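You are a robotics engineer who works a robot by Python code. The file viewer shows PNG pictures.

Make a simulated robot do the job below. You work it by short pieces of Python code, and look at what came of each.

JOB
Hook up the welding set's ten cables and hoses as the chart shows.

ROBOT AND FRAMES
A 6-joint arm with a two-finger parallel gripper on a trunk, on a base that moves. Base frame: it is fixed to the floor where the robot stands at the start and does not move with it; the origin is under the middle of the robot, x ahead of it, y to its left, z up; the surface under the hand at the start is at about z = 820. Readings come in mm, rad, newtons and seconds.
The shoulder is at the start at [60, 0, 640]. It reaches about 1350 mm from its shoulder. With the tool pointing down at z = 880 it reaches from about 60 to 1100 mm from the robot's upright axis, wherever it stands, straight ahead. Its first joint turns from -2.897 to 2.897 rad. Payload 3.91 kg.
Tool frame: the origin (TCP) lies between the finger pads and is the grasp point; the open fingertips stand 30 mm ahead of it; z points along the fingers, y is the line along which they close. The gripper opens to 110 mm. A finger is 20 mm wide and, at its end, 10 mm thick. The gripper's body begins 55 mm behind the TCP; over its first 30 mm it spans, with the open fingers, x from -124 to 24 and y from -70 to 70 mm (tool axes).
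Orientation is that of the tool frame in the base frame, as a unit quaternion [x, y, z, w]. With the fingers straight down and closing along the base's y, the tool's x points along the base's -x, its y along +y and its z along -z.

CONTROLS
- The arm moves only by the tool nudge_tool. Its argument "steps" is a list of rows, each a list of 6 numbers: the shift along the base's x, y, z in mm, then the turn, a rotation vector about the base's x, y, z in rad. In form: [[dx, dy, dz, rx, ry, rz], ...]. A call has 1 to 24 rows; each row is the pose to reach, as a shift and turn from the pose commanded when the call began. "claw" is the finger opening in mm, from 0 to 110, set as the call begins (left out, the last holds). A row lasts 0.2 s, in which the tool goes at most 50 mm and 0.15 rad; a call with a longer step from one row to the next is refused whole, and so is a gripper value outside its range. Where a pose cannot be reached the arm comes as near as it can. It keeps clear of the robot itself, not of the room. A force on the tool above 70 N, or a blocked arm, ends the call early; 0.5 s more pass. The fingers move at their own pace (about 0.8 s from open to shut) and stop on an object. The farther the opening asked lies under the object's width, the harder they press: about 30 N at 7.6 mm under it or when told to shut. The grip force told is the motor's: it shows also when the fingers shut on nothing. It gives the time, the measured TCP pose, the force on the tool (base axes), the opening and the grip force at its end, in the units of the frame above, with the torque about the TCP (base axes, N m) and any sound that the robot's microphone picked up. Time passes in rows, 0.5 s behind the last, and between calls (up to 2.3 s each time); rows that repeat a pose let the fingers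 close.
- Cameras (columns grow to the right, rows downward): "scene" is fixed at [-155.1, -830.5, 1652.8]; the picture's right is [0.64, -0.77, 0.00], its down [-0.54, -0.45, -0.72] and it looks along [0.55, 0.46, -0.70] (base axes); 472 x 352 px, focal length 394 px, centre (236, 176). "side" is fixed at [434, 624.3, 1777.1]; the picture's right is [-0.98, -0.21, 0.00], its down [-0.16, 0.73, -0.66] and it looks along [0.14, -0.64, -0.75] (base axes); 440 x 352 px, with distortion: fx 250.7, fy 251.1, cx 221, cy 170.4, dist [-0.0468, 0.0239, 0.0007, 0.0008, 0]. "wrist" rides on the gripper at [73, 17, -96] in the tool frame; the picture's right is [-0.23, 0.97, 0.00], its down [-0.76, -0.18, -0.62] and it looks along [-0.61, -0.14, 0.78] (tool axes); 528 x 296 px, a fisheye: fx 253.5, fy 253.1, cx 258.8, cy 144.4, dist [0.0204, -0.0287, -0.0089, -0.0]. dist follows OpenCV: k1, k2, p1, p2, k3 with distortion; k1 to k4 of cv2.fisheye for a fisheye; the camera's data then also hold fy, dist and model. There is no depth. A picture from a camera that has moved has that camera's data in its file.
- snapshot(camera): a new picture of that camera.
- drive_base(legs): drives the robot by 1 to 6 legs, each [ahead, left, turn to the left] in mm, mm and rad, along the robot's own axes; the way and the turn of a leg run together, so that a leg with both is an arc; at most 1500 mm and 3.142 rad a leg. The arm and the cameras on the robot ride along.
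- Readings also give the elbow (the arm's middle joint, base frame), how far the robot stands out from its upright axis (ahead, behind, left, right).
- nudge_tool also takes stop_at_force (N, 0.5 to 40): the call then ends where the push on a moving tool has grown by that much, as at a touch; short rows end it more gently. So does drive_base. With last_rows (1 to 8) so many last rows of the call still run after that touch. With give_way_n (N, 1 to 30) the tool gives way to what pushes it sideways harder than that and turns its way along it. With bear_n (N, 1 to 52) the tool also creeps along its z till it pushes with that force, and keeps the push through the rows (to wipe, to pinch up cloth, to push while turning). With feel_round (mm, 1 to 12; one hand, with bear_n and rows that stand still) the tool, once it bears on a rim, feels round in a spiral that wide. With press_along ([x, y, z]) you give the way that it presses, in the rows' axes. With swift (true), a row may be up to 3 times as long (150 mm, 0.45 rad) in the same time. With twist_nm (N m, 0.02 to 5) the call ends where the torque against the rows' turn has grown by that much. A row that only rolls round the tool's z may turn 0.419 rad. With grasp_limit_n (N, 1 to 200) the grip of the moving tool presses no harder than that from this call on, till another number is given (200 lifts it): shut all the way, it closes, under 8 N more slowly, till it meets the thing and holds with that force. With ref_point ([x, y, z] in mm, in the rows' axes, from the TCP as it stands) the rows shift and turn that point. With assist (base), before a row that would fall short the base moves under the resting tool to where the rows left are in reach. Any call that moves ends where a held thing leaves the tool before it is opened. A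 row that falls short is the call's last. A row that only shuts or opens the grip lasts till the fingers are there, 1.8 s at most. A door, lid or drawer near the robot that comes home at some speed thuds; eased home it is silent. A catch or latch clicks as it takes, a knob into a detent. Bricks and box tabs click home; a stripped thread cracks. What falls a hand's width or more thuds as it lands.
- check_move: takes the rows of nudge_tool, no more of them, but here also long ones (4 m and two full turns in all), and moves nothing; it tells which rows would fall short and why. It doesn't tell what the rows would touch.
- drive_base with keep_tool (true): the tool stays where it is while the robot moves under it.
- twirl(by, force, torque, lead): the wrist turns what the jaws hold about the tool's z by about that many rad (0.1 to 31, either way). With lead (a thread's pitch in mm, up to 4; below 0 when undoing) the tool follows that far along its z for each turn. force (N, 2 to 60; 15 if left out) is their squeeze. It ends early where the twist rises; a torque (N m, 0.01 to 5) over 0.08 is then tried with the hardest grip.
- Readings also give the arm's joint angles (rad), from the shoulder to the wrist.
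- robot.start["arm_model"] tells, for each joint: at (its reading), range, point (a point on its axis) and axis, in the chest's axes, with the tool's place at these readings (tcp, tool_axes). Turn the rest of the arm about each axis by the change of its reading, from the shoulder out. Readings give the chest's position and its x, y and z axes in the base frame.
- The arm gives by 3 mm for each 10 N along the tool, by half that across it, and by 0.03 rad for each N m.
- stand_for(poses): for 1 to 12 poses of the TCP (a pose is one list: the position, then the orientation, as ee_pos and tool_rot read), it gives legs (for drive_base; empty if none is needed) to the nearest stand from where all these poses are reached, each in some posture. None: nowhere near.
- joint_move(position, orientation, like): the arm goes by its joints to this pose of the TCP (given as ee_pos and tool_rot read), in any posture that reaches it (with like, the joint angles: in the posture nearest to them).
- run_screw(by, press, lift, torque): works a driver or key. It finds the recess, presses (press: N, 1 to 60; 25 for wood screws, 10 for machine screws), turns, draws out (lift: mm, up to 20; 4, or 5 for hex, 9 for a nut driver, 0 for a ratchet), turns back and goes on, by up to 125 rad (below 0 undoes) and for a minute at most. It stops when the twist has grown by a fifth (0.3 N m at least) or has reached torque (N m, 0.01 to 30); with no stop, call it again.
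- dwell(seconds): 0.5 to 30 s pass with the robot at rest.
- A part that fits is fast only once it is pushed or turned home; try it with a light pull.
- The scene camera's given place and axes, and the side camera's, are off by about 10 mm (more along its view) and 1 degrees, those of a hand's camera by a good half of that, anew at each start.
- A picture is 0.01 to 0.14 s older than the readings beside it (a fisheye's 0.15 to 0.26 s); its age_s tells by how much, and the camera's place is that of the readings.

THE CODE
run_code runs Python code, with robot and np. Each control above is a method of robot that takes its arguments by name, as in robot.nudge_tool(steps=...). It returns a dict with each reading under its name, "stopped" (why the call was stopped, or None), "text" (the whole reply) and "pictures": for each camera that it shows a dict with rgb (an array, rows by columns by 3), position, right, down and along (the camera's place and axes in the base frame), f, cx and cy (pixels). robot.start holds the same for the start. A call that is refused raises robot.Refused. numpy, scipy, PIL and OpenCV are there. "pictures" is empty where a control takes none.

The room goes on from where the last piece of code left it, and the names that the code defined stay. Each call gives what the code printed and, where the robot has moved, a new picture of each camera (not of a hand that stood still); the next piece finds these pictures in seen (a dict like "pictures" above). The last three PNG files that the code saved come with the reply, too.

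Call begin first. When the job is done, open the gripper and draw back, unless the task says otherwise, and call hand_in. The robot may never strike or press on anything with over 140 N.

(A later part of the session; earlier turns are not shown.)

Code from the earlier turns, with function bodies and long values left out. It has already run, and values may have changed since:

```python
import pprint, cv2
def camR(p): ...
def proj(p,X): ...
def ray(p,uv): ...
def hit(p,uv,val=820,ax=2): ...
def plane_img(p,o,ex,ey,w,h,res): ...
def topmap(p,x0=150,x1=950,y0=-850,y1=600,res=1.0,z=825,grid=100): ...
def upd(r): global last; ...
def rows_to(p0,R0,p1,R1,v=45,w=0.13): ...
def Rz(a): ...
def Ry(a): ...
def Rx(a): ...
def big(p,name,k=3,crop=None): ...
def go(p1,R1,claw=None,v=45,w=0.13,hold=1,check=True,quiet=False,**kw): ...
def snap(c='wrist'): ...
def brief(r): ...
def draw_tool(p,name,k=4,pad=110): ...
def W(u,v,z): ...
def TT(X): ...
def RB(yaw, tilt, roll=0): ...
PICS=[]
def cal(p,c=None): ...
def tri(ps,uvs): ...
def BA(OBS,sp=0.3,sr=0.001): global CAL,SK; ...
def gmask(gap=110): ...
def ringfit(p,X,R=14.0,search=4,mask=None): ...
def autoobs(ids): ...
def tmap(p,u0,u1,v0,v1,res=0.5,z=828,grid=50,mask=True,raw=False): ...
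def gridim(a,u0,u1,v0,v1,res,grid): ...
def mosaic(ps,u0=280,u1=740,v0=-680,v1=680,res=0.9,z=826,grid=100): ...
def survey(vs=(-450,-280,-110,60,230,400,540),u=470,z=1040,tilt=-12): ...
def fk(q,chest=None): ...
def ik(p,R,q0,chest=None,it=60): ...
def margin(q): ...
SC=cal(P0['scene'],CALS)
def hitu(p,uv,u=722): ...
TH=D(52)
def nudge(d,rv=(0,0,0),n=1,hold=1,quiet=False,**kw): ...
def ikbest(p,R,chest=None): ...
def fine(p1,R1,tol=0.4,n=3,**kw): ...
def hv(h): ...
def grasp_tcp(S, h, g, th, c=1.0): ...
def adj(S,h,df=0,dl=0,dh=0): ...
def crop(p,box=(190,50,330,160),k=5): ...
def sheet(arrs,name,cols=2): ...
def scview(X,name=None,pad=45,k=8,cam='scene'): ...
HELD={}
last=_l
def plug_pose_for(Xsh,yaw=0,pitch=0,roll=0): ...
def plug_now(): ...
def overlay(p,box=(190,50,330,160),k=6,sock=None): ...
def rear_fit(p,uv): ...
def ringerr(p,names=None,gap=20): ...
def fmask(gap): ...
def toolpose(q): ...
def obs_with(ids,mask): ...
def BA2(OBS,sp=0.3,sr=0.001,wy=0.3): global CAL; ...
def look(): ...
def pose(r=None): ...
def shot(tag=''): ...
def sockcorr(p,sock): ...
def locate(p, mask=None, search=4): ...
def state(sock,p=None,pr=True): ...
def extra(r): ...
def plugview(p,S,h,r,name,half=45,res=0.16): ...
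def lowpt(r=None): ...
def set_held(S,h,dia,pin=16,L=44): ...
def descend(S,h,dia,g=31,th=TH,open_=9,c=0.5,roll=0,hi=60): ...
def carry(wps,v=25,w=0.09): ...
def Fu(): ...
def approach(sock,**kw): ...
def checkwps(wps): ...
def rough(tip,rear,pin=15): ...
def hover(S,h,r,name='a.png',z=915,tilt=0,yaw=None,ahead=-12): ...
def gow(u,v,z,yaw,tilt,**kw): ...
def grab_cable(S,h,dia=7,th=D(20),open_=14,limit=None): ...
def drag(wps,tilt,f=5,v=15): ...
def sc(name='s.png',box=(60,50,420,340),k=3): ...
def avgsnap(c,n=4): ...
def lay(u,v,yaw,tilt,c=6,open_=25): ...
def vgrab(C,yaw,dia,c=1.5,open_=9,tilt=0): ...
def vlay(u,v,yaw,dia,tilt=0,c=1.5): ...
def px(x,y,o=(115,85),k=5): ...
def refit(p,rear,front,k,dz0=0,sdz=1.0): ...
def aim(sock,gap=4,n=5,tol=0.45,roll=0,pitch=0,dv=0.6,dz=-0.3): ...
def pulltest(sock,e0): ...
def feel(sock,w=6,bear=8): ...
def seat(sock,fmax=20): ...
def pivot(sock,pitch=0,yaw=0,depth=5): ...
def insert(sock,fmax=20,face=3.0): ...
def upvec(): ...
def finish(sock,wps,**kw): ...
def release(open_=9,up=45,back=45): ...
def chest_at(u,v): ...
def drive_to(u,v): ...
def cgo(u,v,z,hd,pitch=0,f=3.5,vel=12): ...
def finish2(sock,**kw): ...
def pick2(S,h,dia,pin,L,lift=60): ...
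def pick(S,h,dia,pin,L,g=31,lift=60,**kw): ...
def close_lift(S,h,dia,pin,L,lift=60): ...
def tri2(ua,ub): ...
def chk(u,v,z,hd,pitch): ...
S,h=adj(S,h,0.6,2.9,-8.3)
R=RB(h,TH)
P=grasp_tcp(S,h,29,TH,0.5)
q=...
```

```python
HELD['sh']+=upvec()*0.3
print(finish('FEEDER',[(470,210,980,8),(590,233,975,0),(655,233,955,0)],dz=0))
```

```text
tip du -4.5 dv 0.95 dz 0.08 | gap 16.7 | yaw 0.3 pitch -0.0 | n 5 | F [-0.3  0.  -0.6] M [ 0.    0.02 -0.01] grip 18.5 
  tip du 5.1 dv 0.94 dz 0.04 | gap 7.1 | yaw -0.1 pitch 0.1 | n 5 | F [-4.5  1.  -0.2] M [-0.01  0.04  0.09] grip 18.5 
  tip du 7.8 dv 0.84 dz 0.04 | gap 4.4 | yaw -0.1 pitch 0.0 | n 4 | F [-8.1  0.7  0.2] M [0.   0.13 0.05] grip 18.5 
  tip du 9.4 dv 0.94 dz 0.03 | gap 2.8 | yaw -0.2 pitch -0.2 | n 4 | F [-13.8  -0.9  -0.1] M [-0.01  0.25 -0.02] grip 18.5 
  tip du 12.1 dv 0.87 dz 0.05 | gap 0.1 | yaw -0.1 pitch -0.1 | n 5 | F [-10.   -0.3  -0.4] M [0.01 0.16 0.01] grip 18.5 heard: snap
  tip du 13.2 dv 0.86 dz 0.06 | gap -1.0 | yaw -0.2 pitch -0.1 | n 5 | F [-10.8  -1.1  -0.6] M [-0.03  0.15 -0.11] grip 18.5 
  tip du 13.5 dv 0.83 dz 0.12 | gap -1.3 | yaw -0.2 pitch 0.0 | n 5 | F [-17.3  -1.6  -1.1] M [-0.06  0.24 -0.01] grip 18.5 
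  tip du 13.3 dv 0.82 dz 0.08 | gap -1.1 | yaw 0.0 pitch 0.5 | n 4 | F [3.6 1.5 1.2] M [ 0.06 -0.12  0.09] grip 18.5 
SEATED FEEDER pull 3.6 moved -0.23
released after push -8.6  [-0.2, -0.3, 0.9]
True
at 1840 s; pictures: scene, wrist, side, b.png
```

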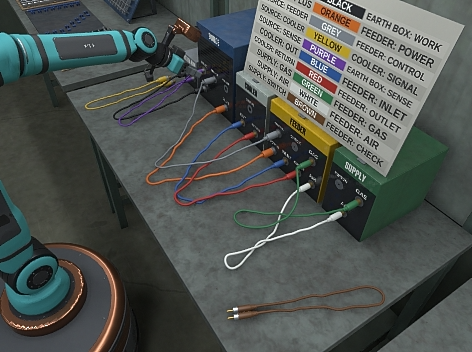

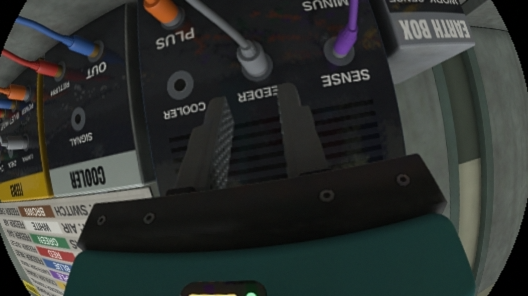

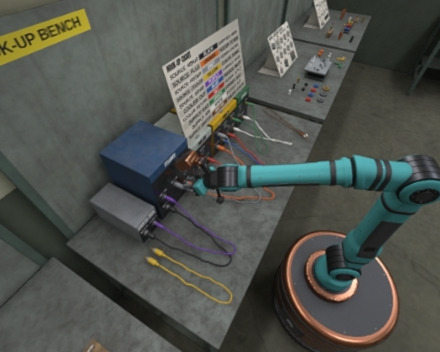

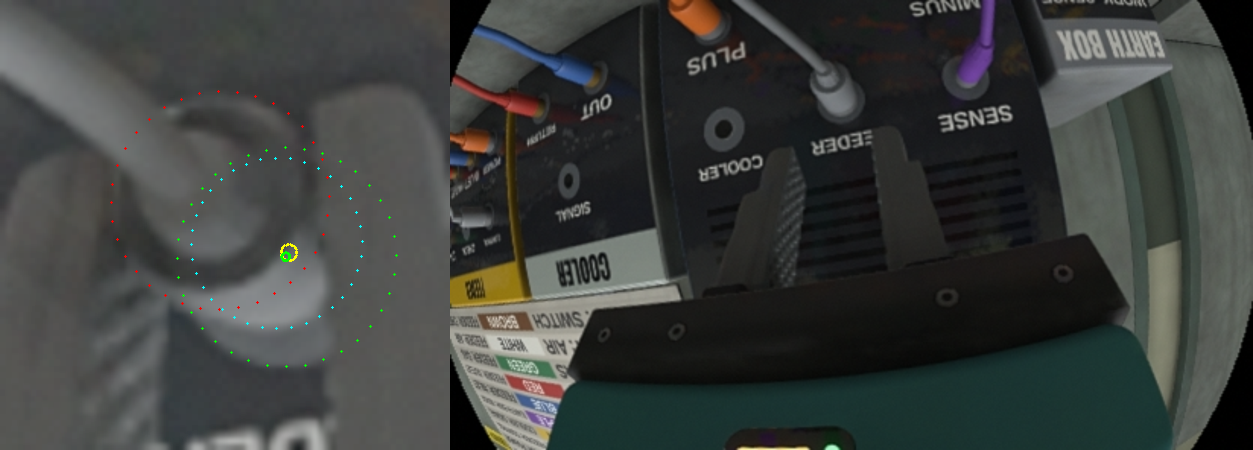

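```python
gow(500,233,1060,0,20)
ps=survey(vs=(30,200),u=470,z=1050)
drive_to(-40,300)
ps+=survey(vs=(380,530),u=500,z=1050)
mosaic(ps,280,740,-150,680,0.7).save('b.png')
S,h=(670,523),0.0
gow(600,520,1000,0,0)
hover(S,h,11,'a.png',z=965,ahead=-65)
```

```text
[50.1, 303.4, 0.007] [-42.39  304.573   0.   ] None
at 1854 s; pictures: scene, wrist, side, b.png, a.png
```

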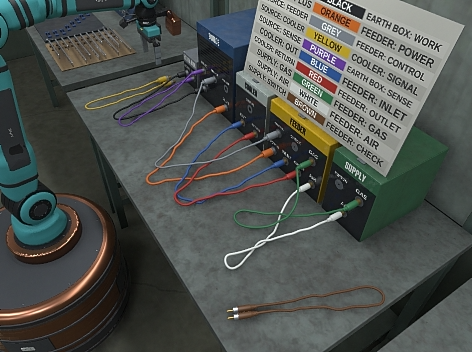

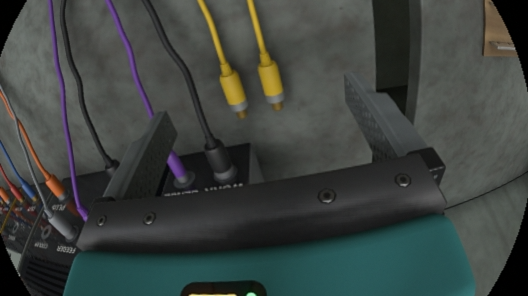

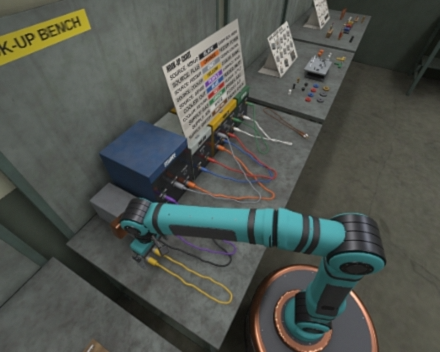

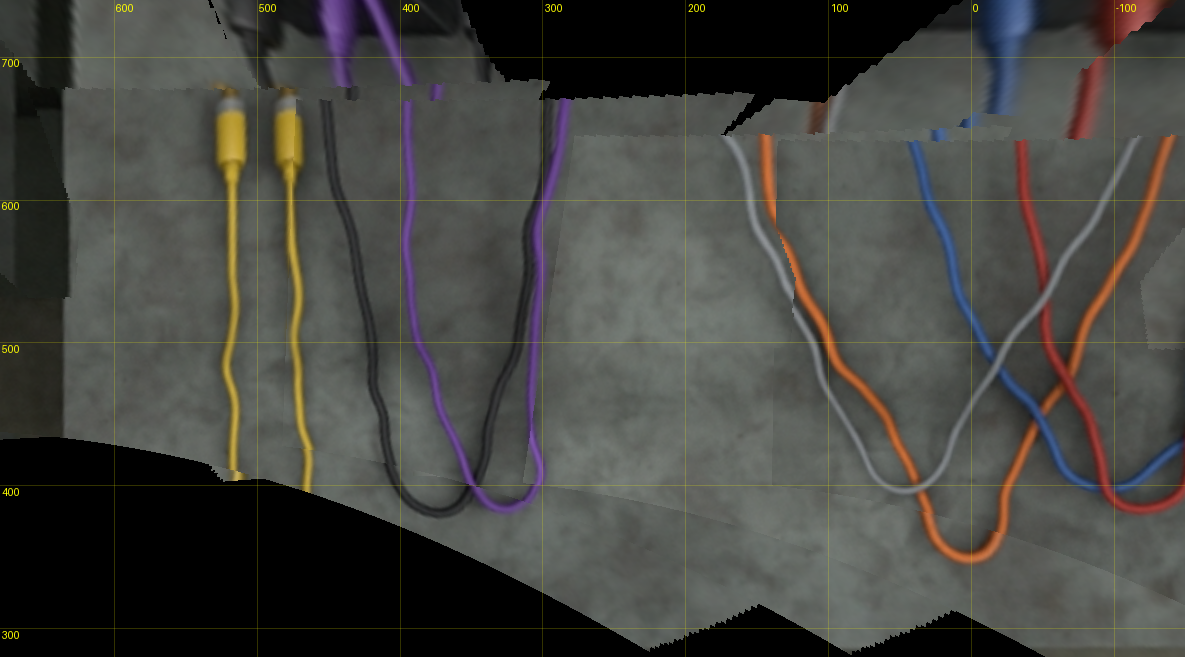

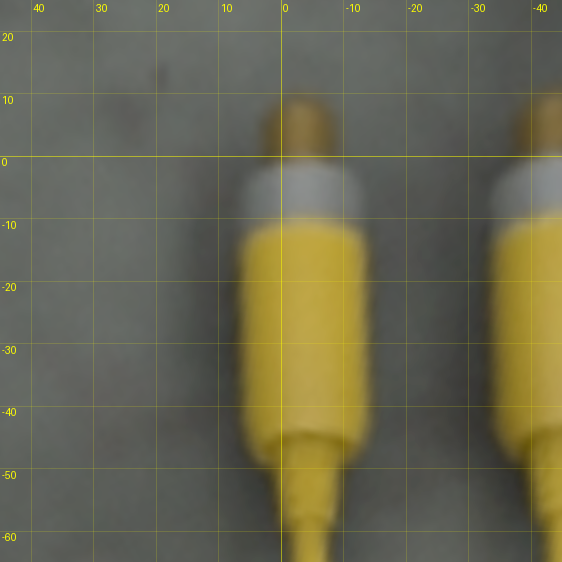

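```python
S,h=adj(S,h,-5.8,-3.2,1)
gow(590,520,960,0,30,claw=30)
print(pick(S,h,20.1,12.2,42,g=30,c=0.5,open_=10))
```

```text
err [0.109 0.485 0.024] low 0.6 F [0.3, 0.2, -0.4] [0.01, -0.01, 0.02] q [-0.108, -0.089, 0.0, 2.238, -1.21, 0.337, 1.443]
low 0.6
held [-14.766   0.7    48.336] 52.23891771060145
gap 18.5 29.8 [0.7, -0.1, 0.3] 
True
at 1866 s; pictures: scene, wrist, side, a.png
```

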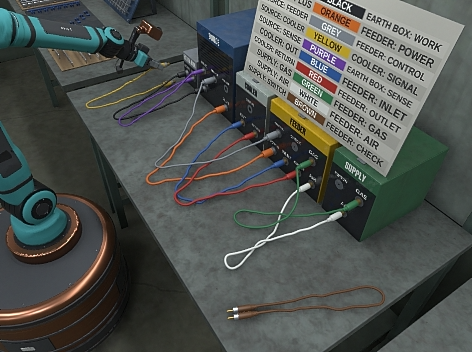

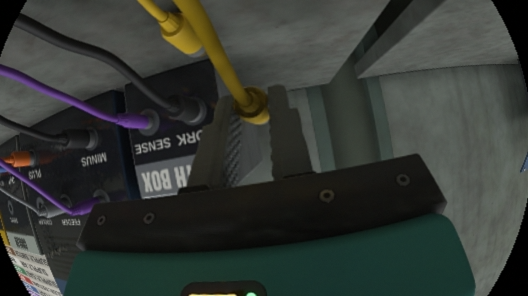

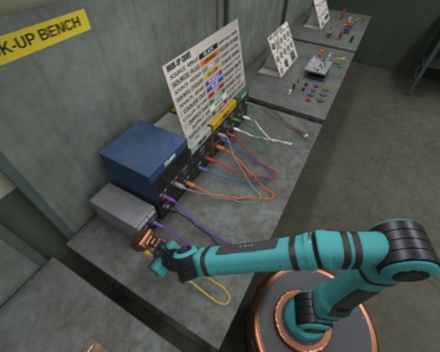

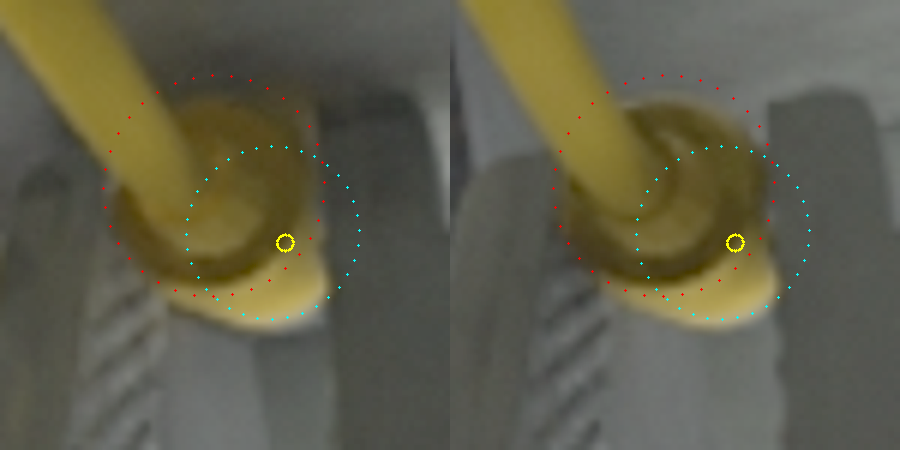

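```python
refit(PICS[-1],(213,195),[(272,329),(225,314)],6,dz0=1.2,sdz=1.0)
ok=cgo(650,520,1050,0,5,vel=20) and cgo(630,520,1250,0,20,vel=20) and cgo(620,520,1430,0,35,vel=20)
sc('s0.png',(60,0,260,150),4)
ok=ok and cgo(620,520,1560,0,42,vel=12)
sc('s.png',(60,0,260,150),4)
```

```text
shoulder up 1.21 pitch -0.0 y 0.1 res [-0.2  0.  -0.1  0.1  0.   0.2]
(650, 520, 1050) [-0.1  0.3 -0.2] 18.5 
(630, 520, 1250) [-0.3  0.3 -0.4] 18.5 
(620, 520, 1430) [ 0.2  0.4 -1.1] 18.5 
(620, 520, 1560) [ 0.4  1.1 -1.1] 18.5
at 1896 s; pictures: scene, wrist, side, s0.png, s.png
```

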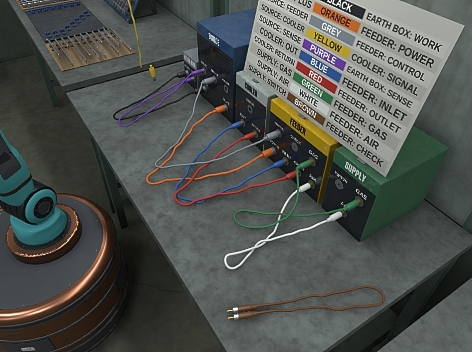

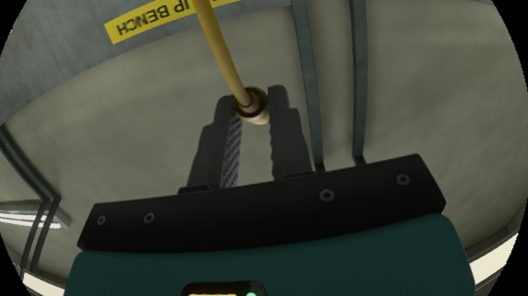

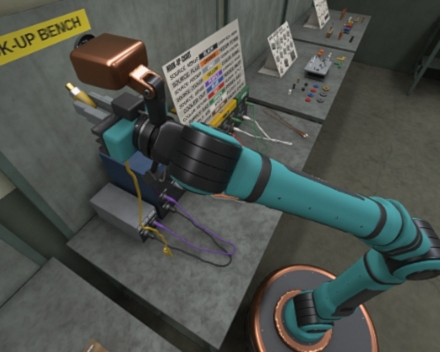

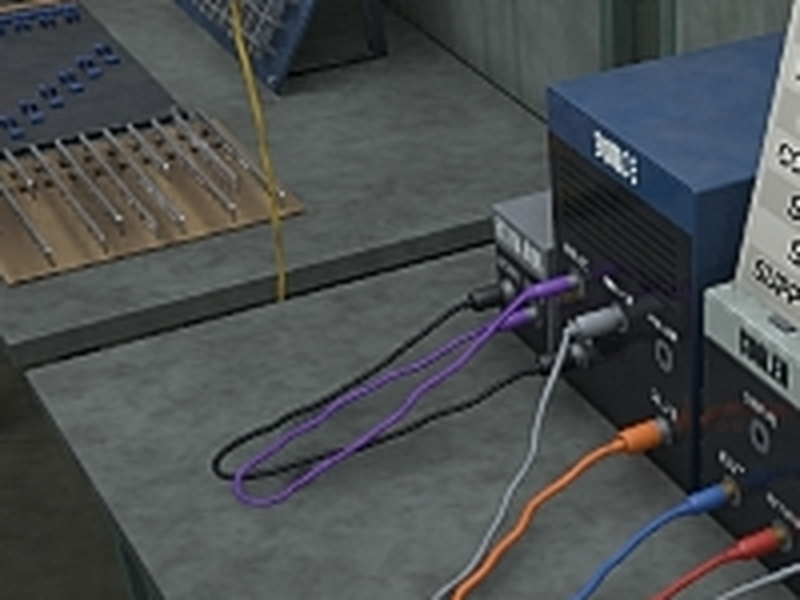

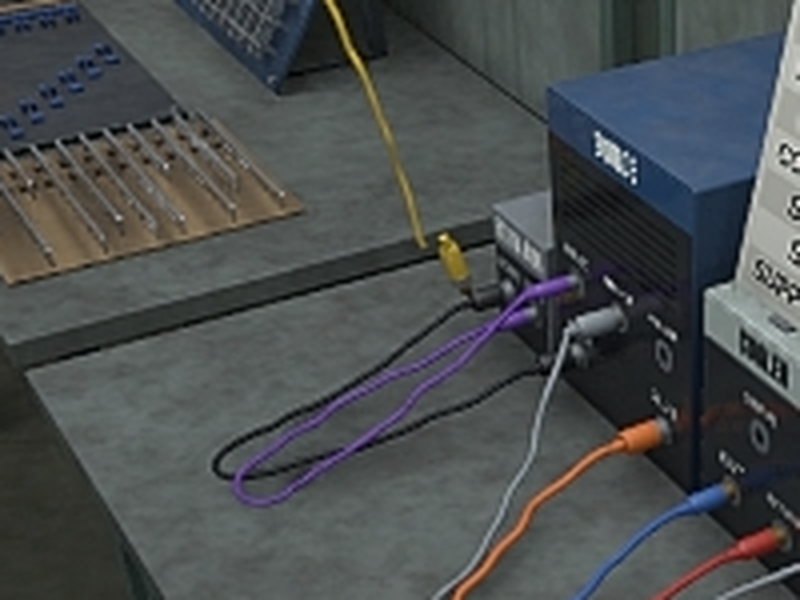

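```python
cgo(600,520,1620,0,42,vel=8)
upd(robot.dwell(seconds=8)); print(extra(last))
a=snap('scene'); b=snap('side')
big(a,'a.png',5,(90,0,210,130)); big(b,'b.png',5,(110,150,230,280))
```

```text
(600, 520, 1620) [-0.1 -0.1 -0.8] 18.5
at 1911 s; pictures: scene, wrist, side, a.png, b.png
```

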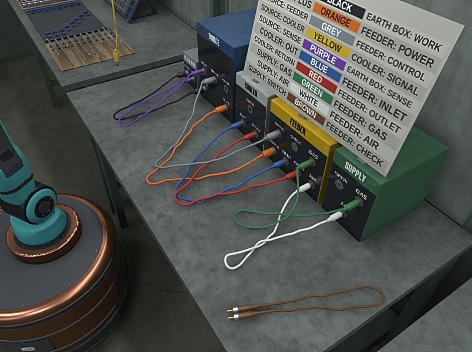

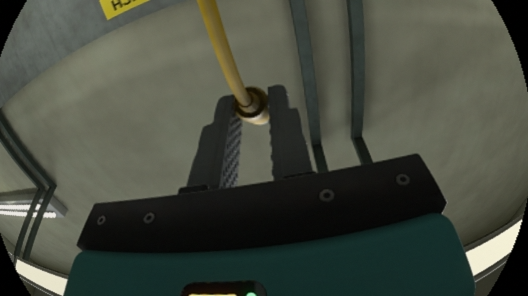

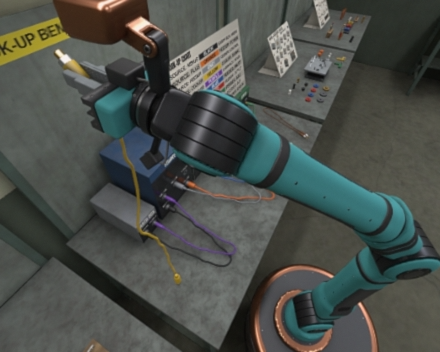

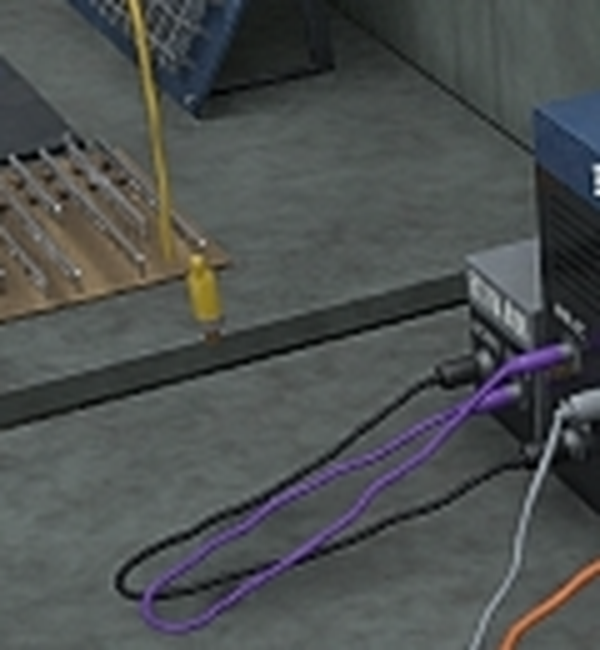

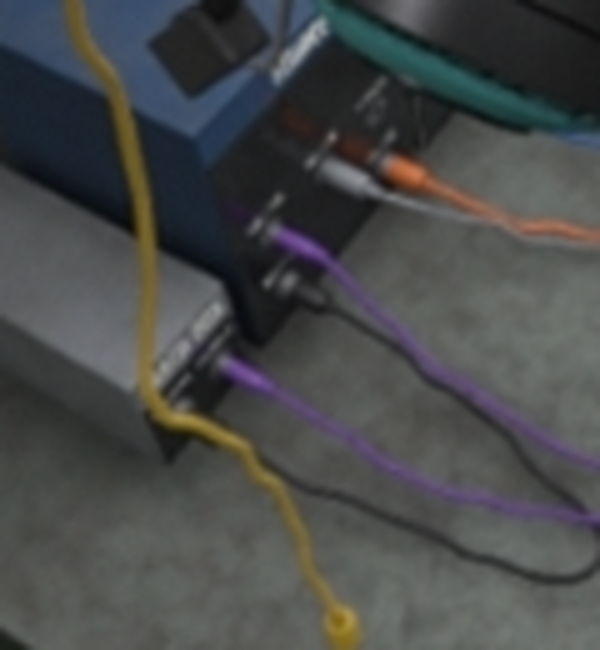

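```python
def yblob(p,box):
    im=p['rgb'][box[1]:box[3],box[0]:box[2]].astype(float)
    m=((im[...,0]>1.7*im[...,2]+15)&(im[...,1]>0.68*im[...,0])&(im[...,0]>80)).astype(np.float32)
    s=cv2.GaussianBlur(m,(0,0),2.0); y,x=np.unravel_index(np.argmax(s),s.shape)
    return (x+box[0],y+box[1]),s.max()
for i in range(10):
    a=robot.snapshot(camera='scene'); pa=a['pictures']['scene']
    b=robot.snapshot(camera='side'); pb=b['pictures']['side']
    ua,sa=yblob(pa,(90,35,190,110)); ub,sb=yblob(pb,(120,235,230,320))
    print(a.get('time'),ua,round(sa,2),ub,round(sb,2),np.round(TT(tri2(ua,ub))))
```

```text
None (np.int64(134), np.int64(57)) 0.76 (np.int64(175), np.int64(269)) 0.77 [528. 536. 937.]
None (np.int64(117), np.int64(56)) 0.84 (np.int64(173), np.int64(274)) 0.77 [494. 560. 952.]
None (np.int64(134), np.int64(56)) 0.75 (np.int64(166), np.int64(251)) 0.67 [550. 513. 962.]
None (np.int64(145), np.int64(57)) 0.75 (np.int64(170), np.int64(255)) 0.73 [565. 507. 942.]
None (np.int64(126), np.int64(56)) 0.79 (np.int64(175), np.int64(275)) 0.79 [509. 554. 941.]
None (np.int64(121), np.int64(55)) 0.83 (np.int64(169), np.int64(264)) 0.75 [513. 544. 963.]
None (np.int64(141), np.int64(57)) 0.74 (np.int64(167), np.int64(249)) 0.7 [564. 502. 954.]
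None (np.int64(139), np.int64(58)) 0.75 (np.int64(173), np.int64(263)) 0.73 [544. 522. 936.]
None (np.int64(121), np.int64(56)) 0.83 (np.int64(174), np.int64(274)) 0.77 [501. 556. 948.]
None (np.int64(127), np.int64(55)) 0.81 (np.int64(168), np.int64(258)) 0.7 [529. 529. 964.]
at 1917 s; pictures: none, as the robot has not moved
```

```python
cgo(590,520,1680,0,45,vel=8)
drive_to(-60,120)
ok=cgo(625,215,1660,0,45,vel=8) and cgo(635,215,1560,0,42,vel=8)
upd(robot.dwell(seconds=10))
for i in range(6):
    pa=robot.snapshot(camera='scene')['pictures']['scene']; ua,sa=yblob(pa,(130,70,215,140)); print(ua,round(sa,2),np.round(TT(hit(SC,ua,888)[0])))
big(pa,'a.png',5,(110,30,250,170))
```

```text
(590, 520, 1680) [-0.4 -1.3 -1.1] 18.5 
[-24.2, 126.1, -0.008] [-60.604 113.199   0.   ] None 
(625, 215, 1660) [ 0.8  0.8 -0.8] 18.5 
(635, 215, 1560) [ 0.9 -1.2 -1. ] 18.5 
(np.int64(188), np.int64(111)) 0.81 [584. 180. 888.]
(np.int64(188), np.int64(111)) 0.81 [584. 180. 888.]
(np.int64(188), np.int64(111)) 0.81 [584. 180. 888.]
(np.int64(188), np.int64(111)) 0.81 [584. 180. 888.]
(np.int64(188), np.int64(111)) 0.81 [584. 180. 888.]
(np.int64(188), np.int64(111)) 0.81 [584. 180. 888.]
at 1947 s; pictures: scene, wrist, side, a.png
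```

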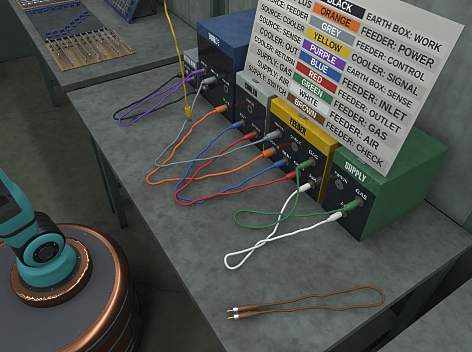

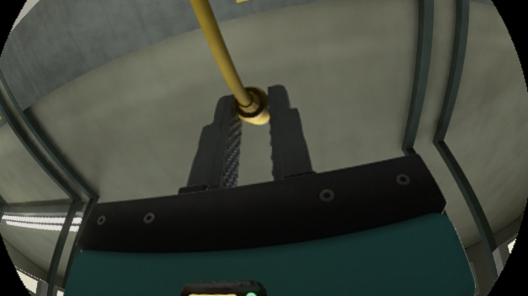

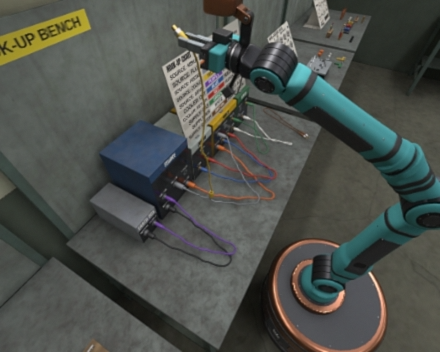

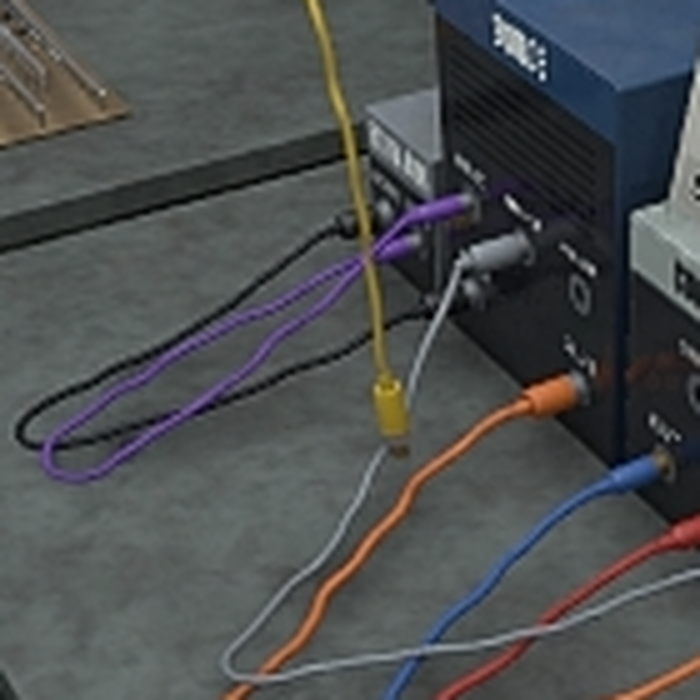

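```python
ok=cgo(615,200,1660,0,45,vel=6) and cgo(590,225,1660,0,45,vel=4) and cgo(590,225,1560,0,42,vel=6)
upd(robot.dwell(seconds=6))
for i in range(6):
    pa=robot.snapshot(camera='scene')['pictures']['scene']; pb=robot.snapshot(camera='side')['pictures']['side']
    ua,sa=yblob(pa,(130,70,215,140)); print(ua,round(sa,2),np.round(TT(hit(SC,ua,888)[0])))
big(pa,'a.png',5,(110,30,250,170)); big(pb,'b.png',5,(150,130,290,270))
```

```text
(615, 200, 1660) [ 0.4  0.2 -0.1] 18.5 
(590, 225, 1660) [-0.1 -0.9 -0.4] 18.5 
(590, 225, 1560) [ 0.3 -0.4 -1.1] 18.5 
(np.int64(165), np.int64(110)) 0.81 [520. 226. 888.]
(np.int64(165), np.int64(110)) 0.81 [520. 226. 888.]
(np.int64(165), np.int64(110)) 0.81 [520. 226. 888.]
(np.int64(165), np.int64(110)) 0.81 [520. 226. 888.]
(np.int64(165), np.int64(110)) 0.81 [520. 226. 888.]
(np.int64(165), np.int64(110)) 0.81 [520. 226. 888.]
at 1966 s; pictures: scene, wrist, side, a.png, b.png
```

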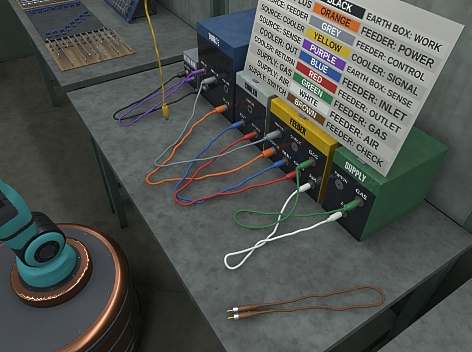

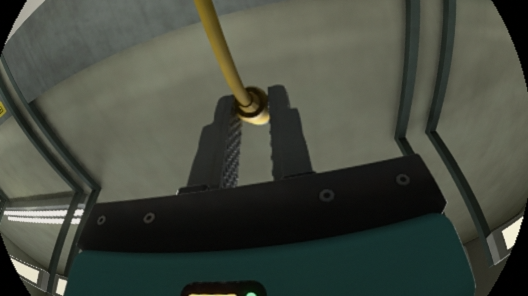

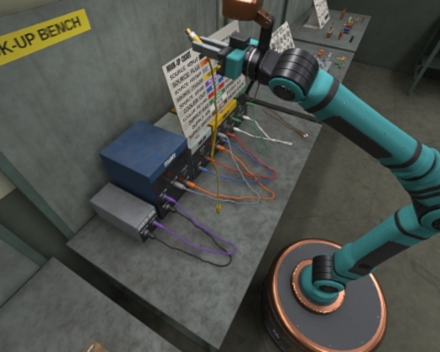

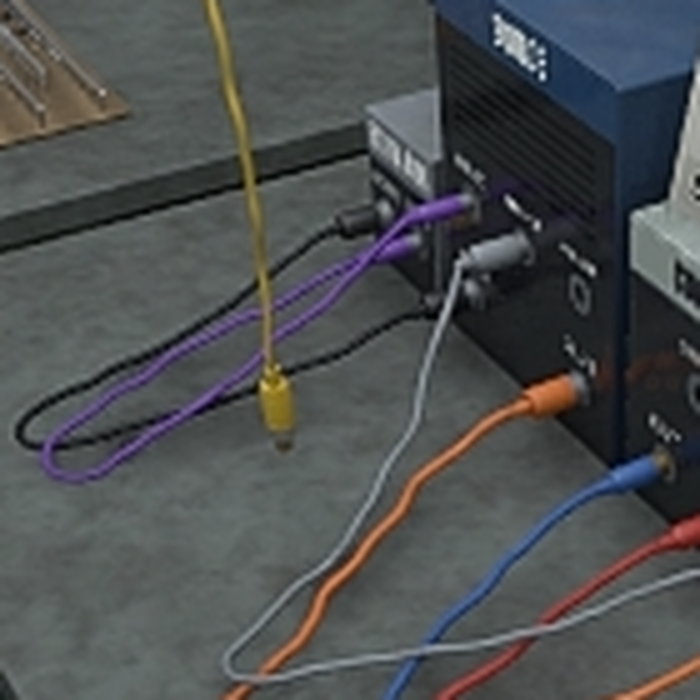

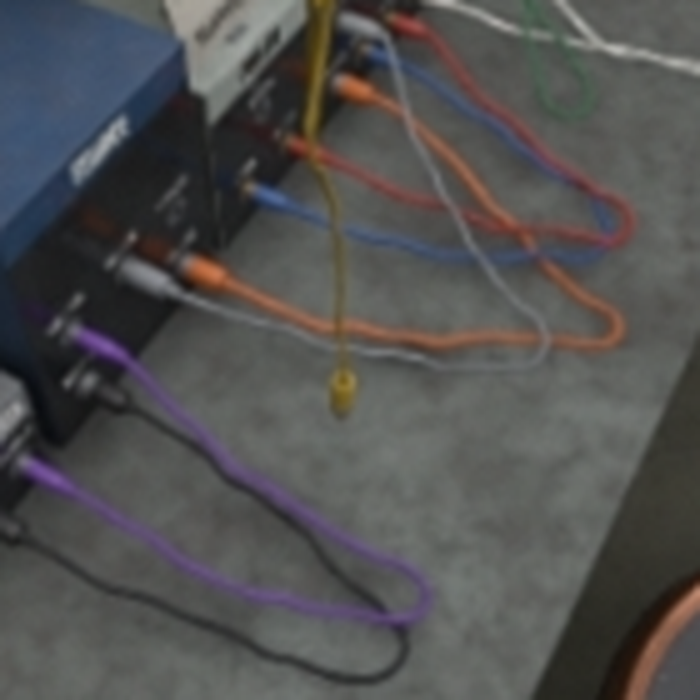

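```python
ok=cgo(620,235,1545,0,42,vel=3) and cgo(620,235,1520,0,42,vel=3) and cgo(560,235,1512,0,42,vel=4)
upd(robot.dwell(seconds=1)); sc('s0.png',(110,50,230,170),5)
ok=ok and cgo(545,232,1455,0,40,vel=4)
upd(robot.dwell(seconds=1)); sc('s.png',(110,50,230,170),5)
```

```text
(620, 235, 1545) [-0.8  0.4 -0.3] 18.5 
(620, 235, 1520) [ 0.1  0.1 -0.8] 18.5 
(560, 235, 1512) [ 0.4 -0.6 -0.7] 18.5 
(545, 232, 1455) [ 0.6 -0.1 -0.7] 18.5
at 1982 s; pictures: scene, wrist, side, s0.png, s.png
```

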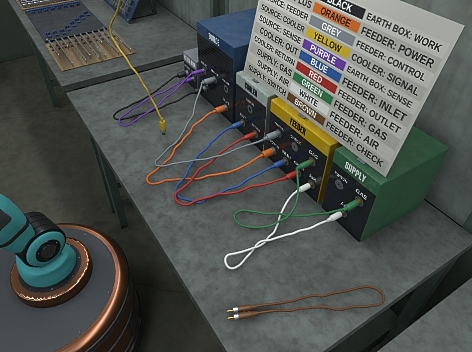

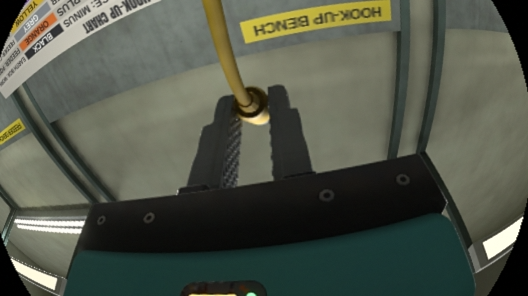

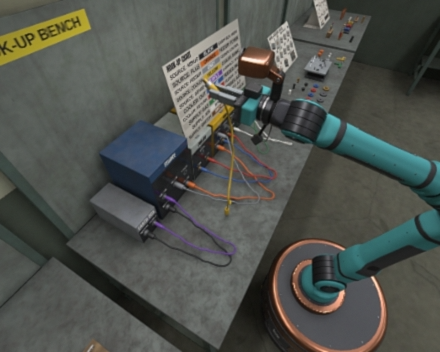

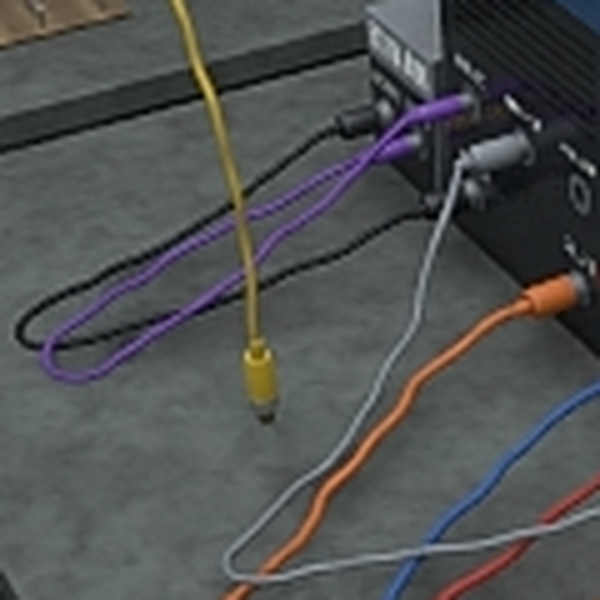

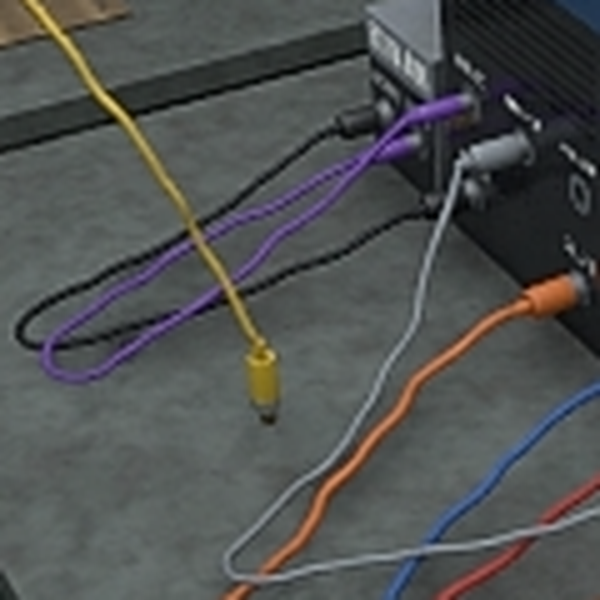

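```python
ok=cgo(560,235,1530,0,42,vel=5) and cgo(625,240,1530,0,42,vel=3) and cgo(625,240,1500,0,42,vel=3) and cgo(545,236,1494,0,42,vel=4)
upd(robot.dwell(seconds=1)); sc('s0.png',(110,50,230,170),5)
```

```text
(560, 235, 1530) [-0.  -0.5 -1. ] 18.5 
(625, 240, 1530) [ 0.5  0.5 -0.4] 18.5 
(625, 240, 1500) [ 0.3  0.6 -0.6] 18.5 
(545, 236, 1494) [-1.1  0.6 -1. ] 18.5
at 1999 s; pictures: scene, wrist, side, s0.png
```

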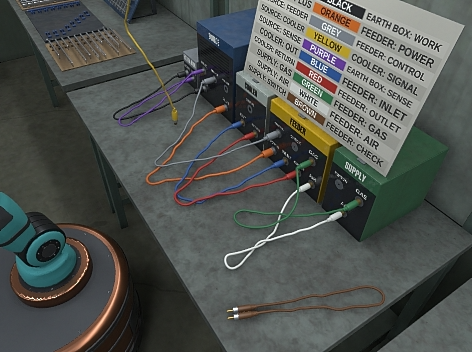

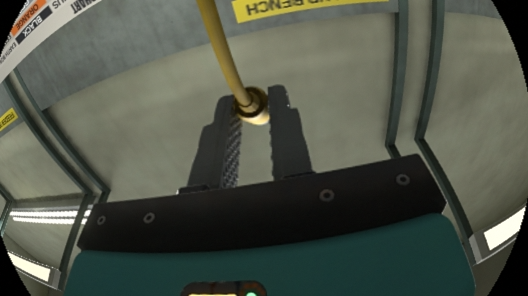

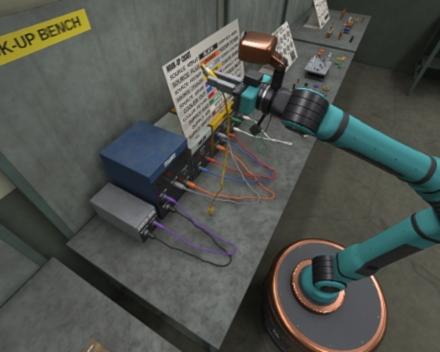

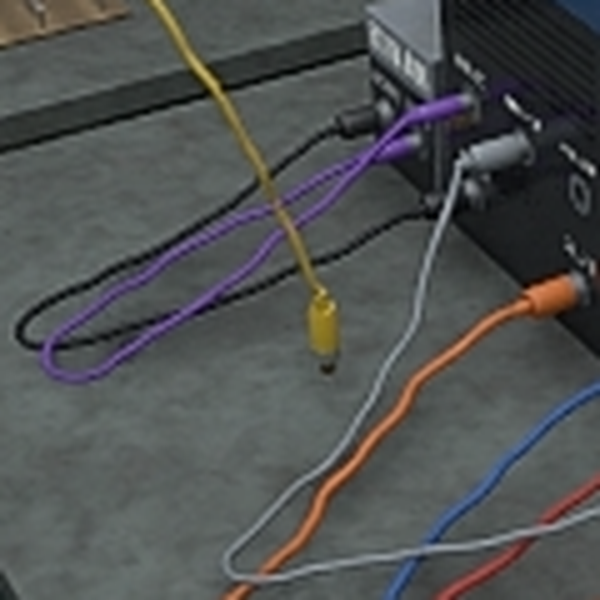

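```python
for k in range(6):
    cgo(540-6*k,236,1498+3*k,0,42,vel=3)
    pa=robot.snapshot(camera='scene')['pictures']['scene']; ua,sa=yblob(pa,(120,95,200,150)); print(ua)
    if ua[0]<171: break
upd(robot.dwell(seconds=2)); sc('s0.png',(110,50,230,170),5)
```

```text
(540, 236, 1498) [-0.2  0.3 -0.6] 18.5 
(np.int64(174), np.int64(115))
(534, 236, 1501) [ 0.5 -0.3 -1.3] 18.5 
(np.int64(172), np.int64(115))
(528, 236, 1504) [-0.   0.1 -0.6] 18.5 
(np.int64(169), np.int64(116))
at 2007 s; pictures: scene, wrist, side, s0.png
```

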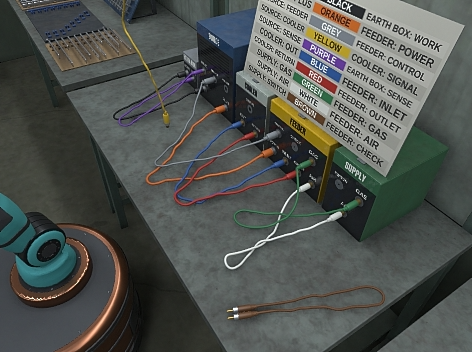

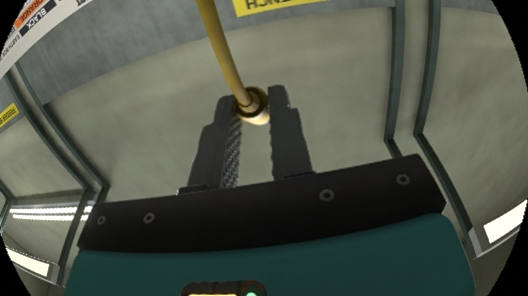

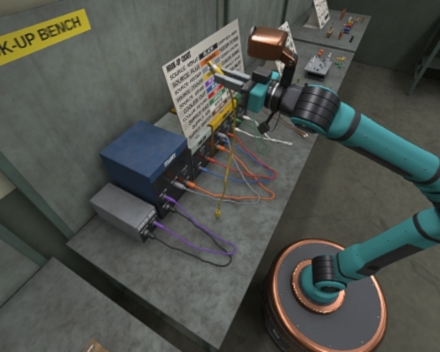

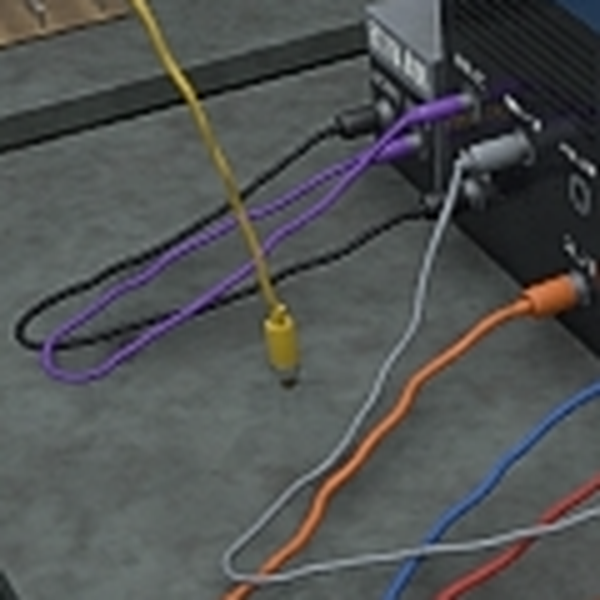

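```python
ok=cgo(540,238,1535,0,42,vel=5) and cgo(655,245,1535,0,42,vel=4)
upd(robot.dwell(seconds=3))
ok=cgo(655,245,1492,0,42,vel=4) and cgo(560,240,1465,0,40,vel=6) and cgo(490,236,1445,0,40,vel=6)
for k in range(8):
    pa=robot.snapshot(camera='scene')['pictures']['scene']; ua,sa=yblob(pa,(120,95,200,150)); print(ua)
    if ua[1]>121: break
    cgo(486-4*k,236,1449+4*k,0,40,vel=3)
upd(robot.dwell(seconds=2)); sc('s0.png',(110,50,230,170),5)
```

```text
(540, 238, 1535) [-0.5  0.3 -1.7] 18.5 
(655, 245, 1535) [-0.3 -1.  -0.8] 18.5 
(655, 245, 1492) [ 0.4 -0.4 -0.1] 18.5 
(560, 240, 1465) [ 0.2  0.3 -0.7] 18.5 
(490, 236, 1445) [ 0.  -0.1  0.2] 18.5 
(np.int64(167), np.int64(124))
at 2034 s; pictures: scene, wrist, side, s0.png
```

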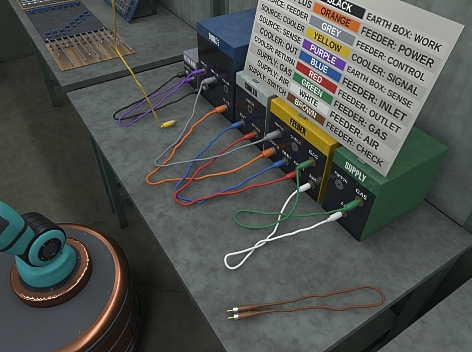

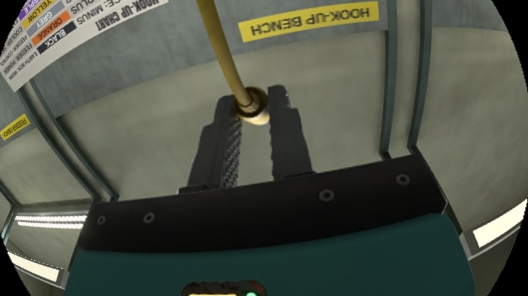

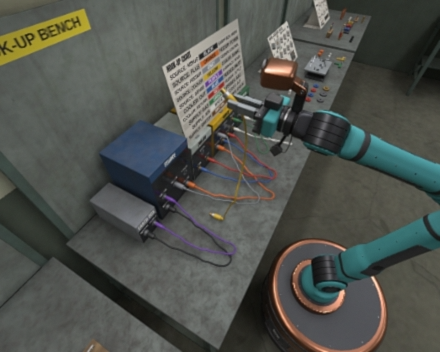

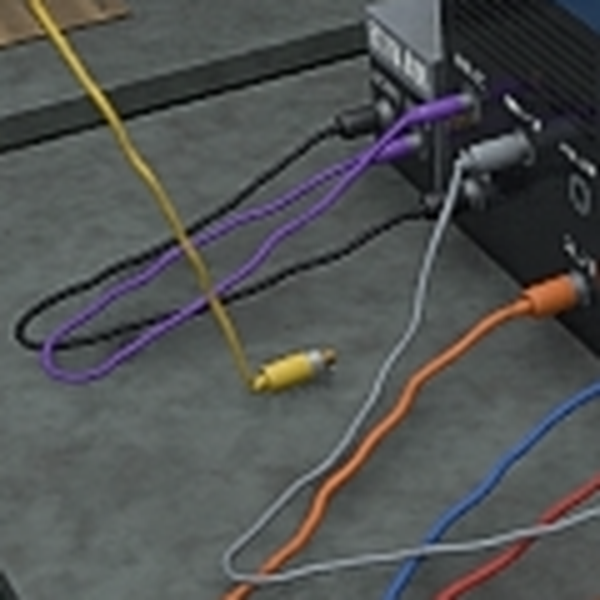

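```python
ok=cgo(490,150,1370,0,30,vel=12) and cgo(480,50,1270,0,20,vel=12) and cgo(490,-5,1180,0,10,vel=12)
sc('s0.png',(90,50,330,260),3)
ok=ok and cgo(560,10,1070,0,0,vel=12) and cgo(640,13,962,0,0,vel=12)
if ok:
    o=approach('C_SIGNAL',dz=0); o.save('b.png')
sc('s.png',(90,50,330,260),3)
```

```text
(490, 150, 1370) [-0.9  0.  -0.8] 18.5 
(480, 50, 1270) [-0.1  0.8  0.5] 18.5 
(490, -5, 1180) [-0.2 -0.4 -0.6] 18.5 
(560, 10, 1070) [-0.   0.7  0.2] 18.5 
(640, 13, 962) [-0.1 -0.9 -0.6] 18.5 
  tip du -3.8 dv 0.16 dz -0.17 | gap 16.0 | yaw -0.4 pitch -0.4 | n 6 | F [-0.3 -0.1 -0.5] M [-0.02 -0.03  0.  ] grip 18.5
at 2070 s; pictures: scene, wrist, side, s0.png, b.png, s.png
```

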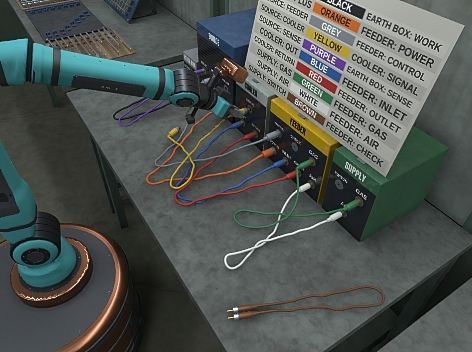

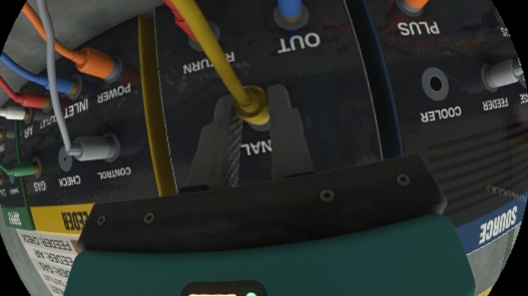

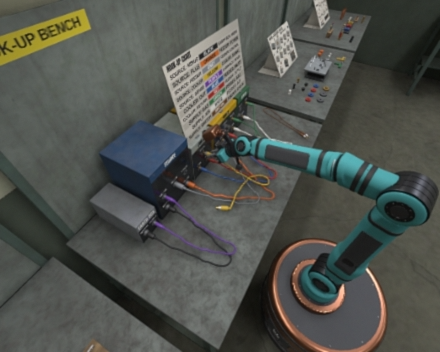

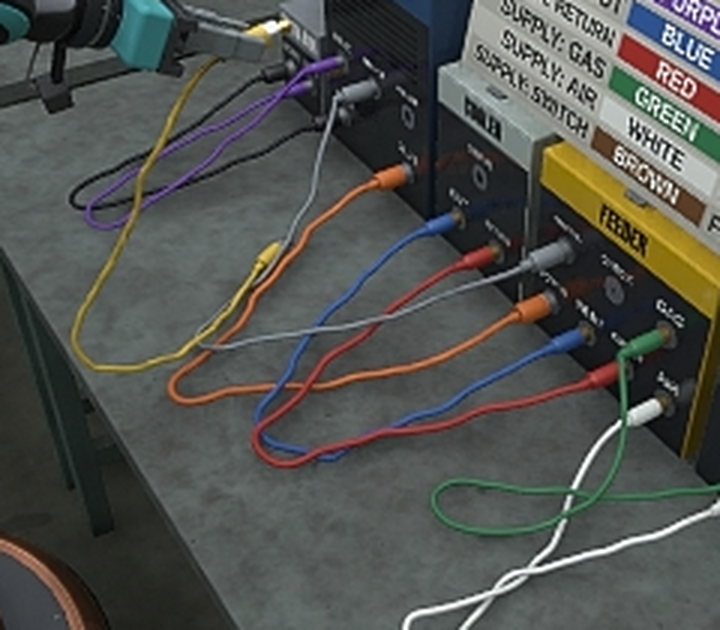

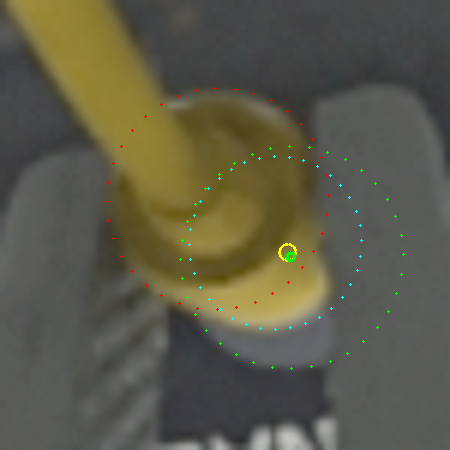

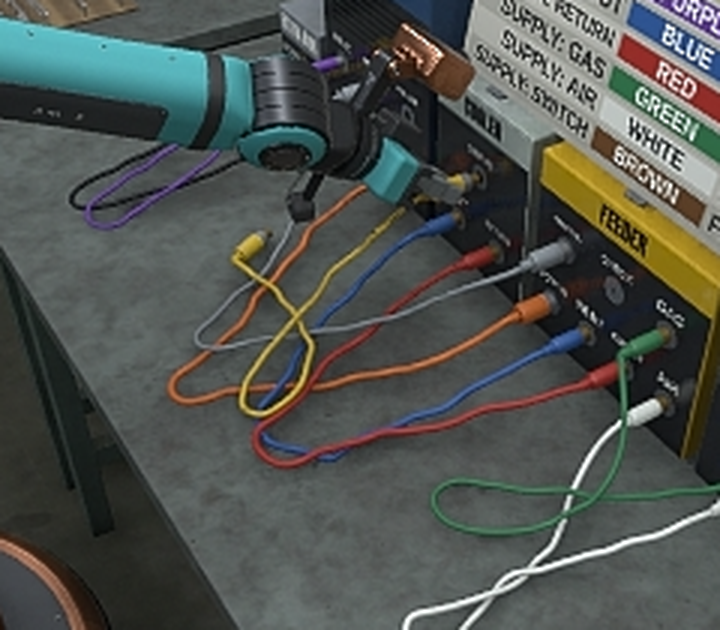

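```python
ok=finish2('C_SIGNAL',dz=0); print(ok)
if ok:
    gow(520,40,1070,0,25)
    S,h=rough((180,126),(168,136),12.5)
    gow(500,170,1010,10,0)
    hover(S,h,10,'a.png',z=935); print(last['joint angles'])
    sc('s.png',(120,90,250,200),6)
```

```text
tip du -3.8 dv 0.20 dz -0.19 | gap 16.0 | yaw -0.4 pitch -0.3 | n 5 | F [-0.5  0.1 -0.5] M [-0.01 -0.03 -0.03] grip 18.5 
  tip du 4.5 dv 0.62 dz -0.42 | gap 7.7 | yaw -0.2 pitch -0.3 | n 6 | F [-3.6  0.6  0.5] M [ 0.01 -0.03  0.06] grip 18.7 
  tip du 6.7 dv 0.64 dz -0.40 | gap 5.5 | yaw -0.1 pitch -0.7 | n 6 | F [-9.4  1.5 -2.2] M [0.02 0.23 0.05] grip 18.7 
  tip du 7.7 dv 0.67 dz -0.36 | gap 4.5 | yaw -0.2 pitch -0.8 | n 6 | F [-13.    0.8  -2.2] M [0.03 0.33 0.05] grip 18.7 
  tip du 9.3 dv 0.72 dz -0.36 | gap 2.9 | yaw -0.1 pitch -0.8 | n 6 | F [-9.9  1.7 -1.7] M [0.02 0.27 0.09] grip 18.7 
  tip du 11.2 dv 0.73 dz -0.33 | gap 1.0 | yaw -0.2 pitch -0.5 | n 6 | F [-10.1   0.6  -0.8] M [0.02 0.17 0.05] grip 18.7 heard: snap
  tip du 11.8 dv 0.64 dz -0.36 | gap 0.4 | yaw -0.2 pitch -0.7 | n 6 | F [-13.4   0.5  -0. ] M [0.01 0.25 0.04] grip 18.7 
  tip du 11.7 dv 0.72 dz -0.26 | gap 0.5 | yaw -0.2 pitch -0.1 | n 5 | F [ 7.   0.8 -1.2] M [ 0.01 -0.05  0.05] grip 18.7 
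SEATED C_SIGNAL pull 7.0 moved -0.09
released after push -5.7  [0.0, -0.6, 0.3]
True
[544. 188.] 26
[0.23, -0.082, 0.0, 1.906, 0.003, 1.319, -0.391]
at 2091 s; pictures: scene, wrist, side, a.png, s.png
```

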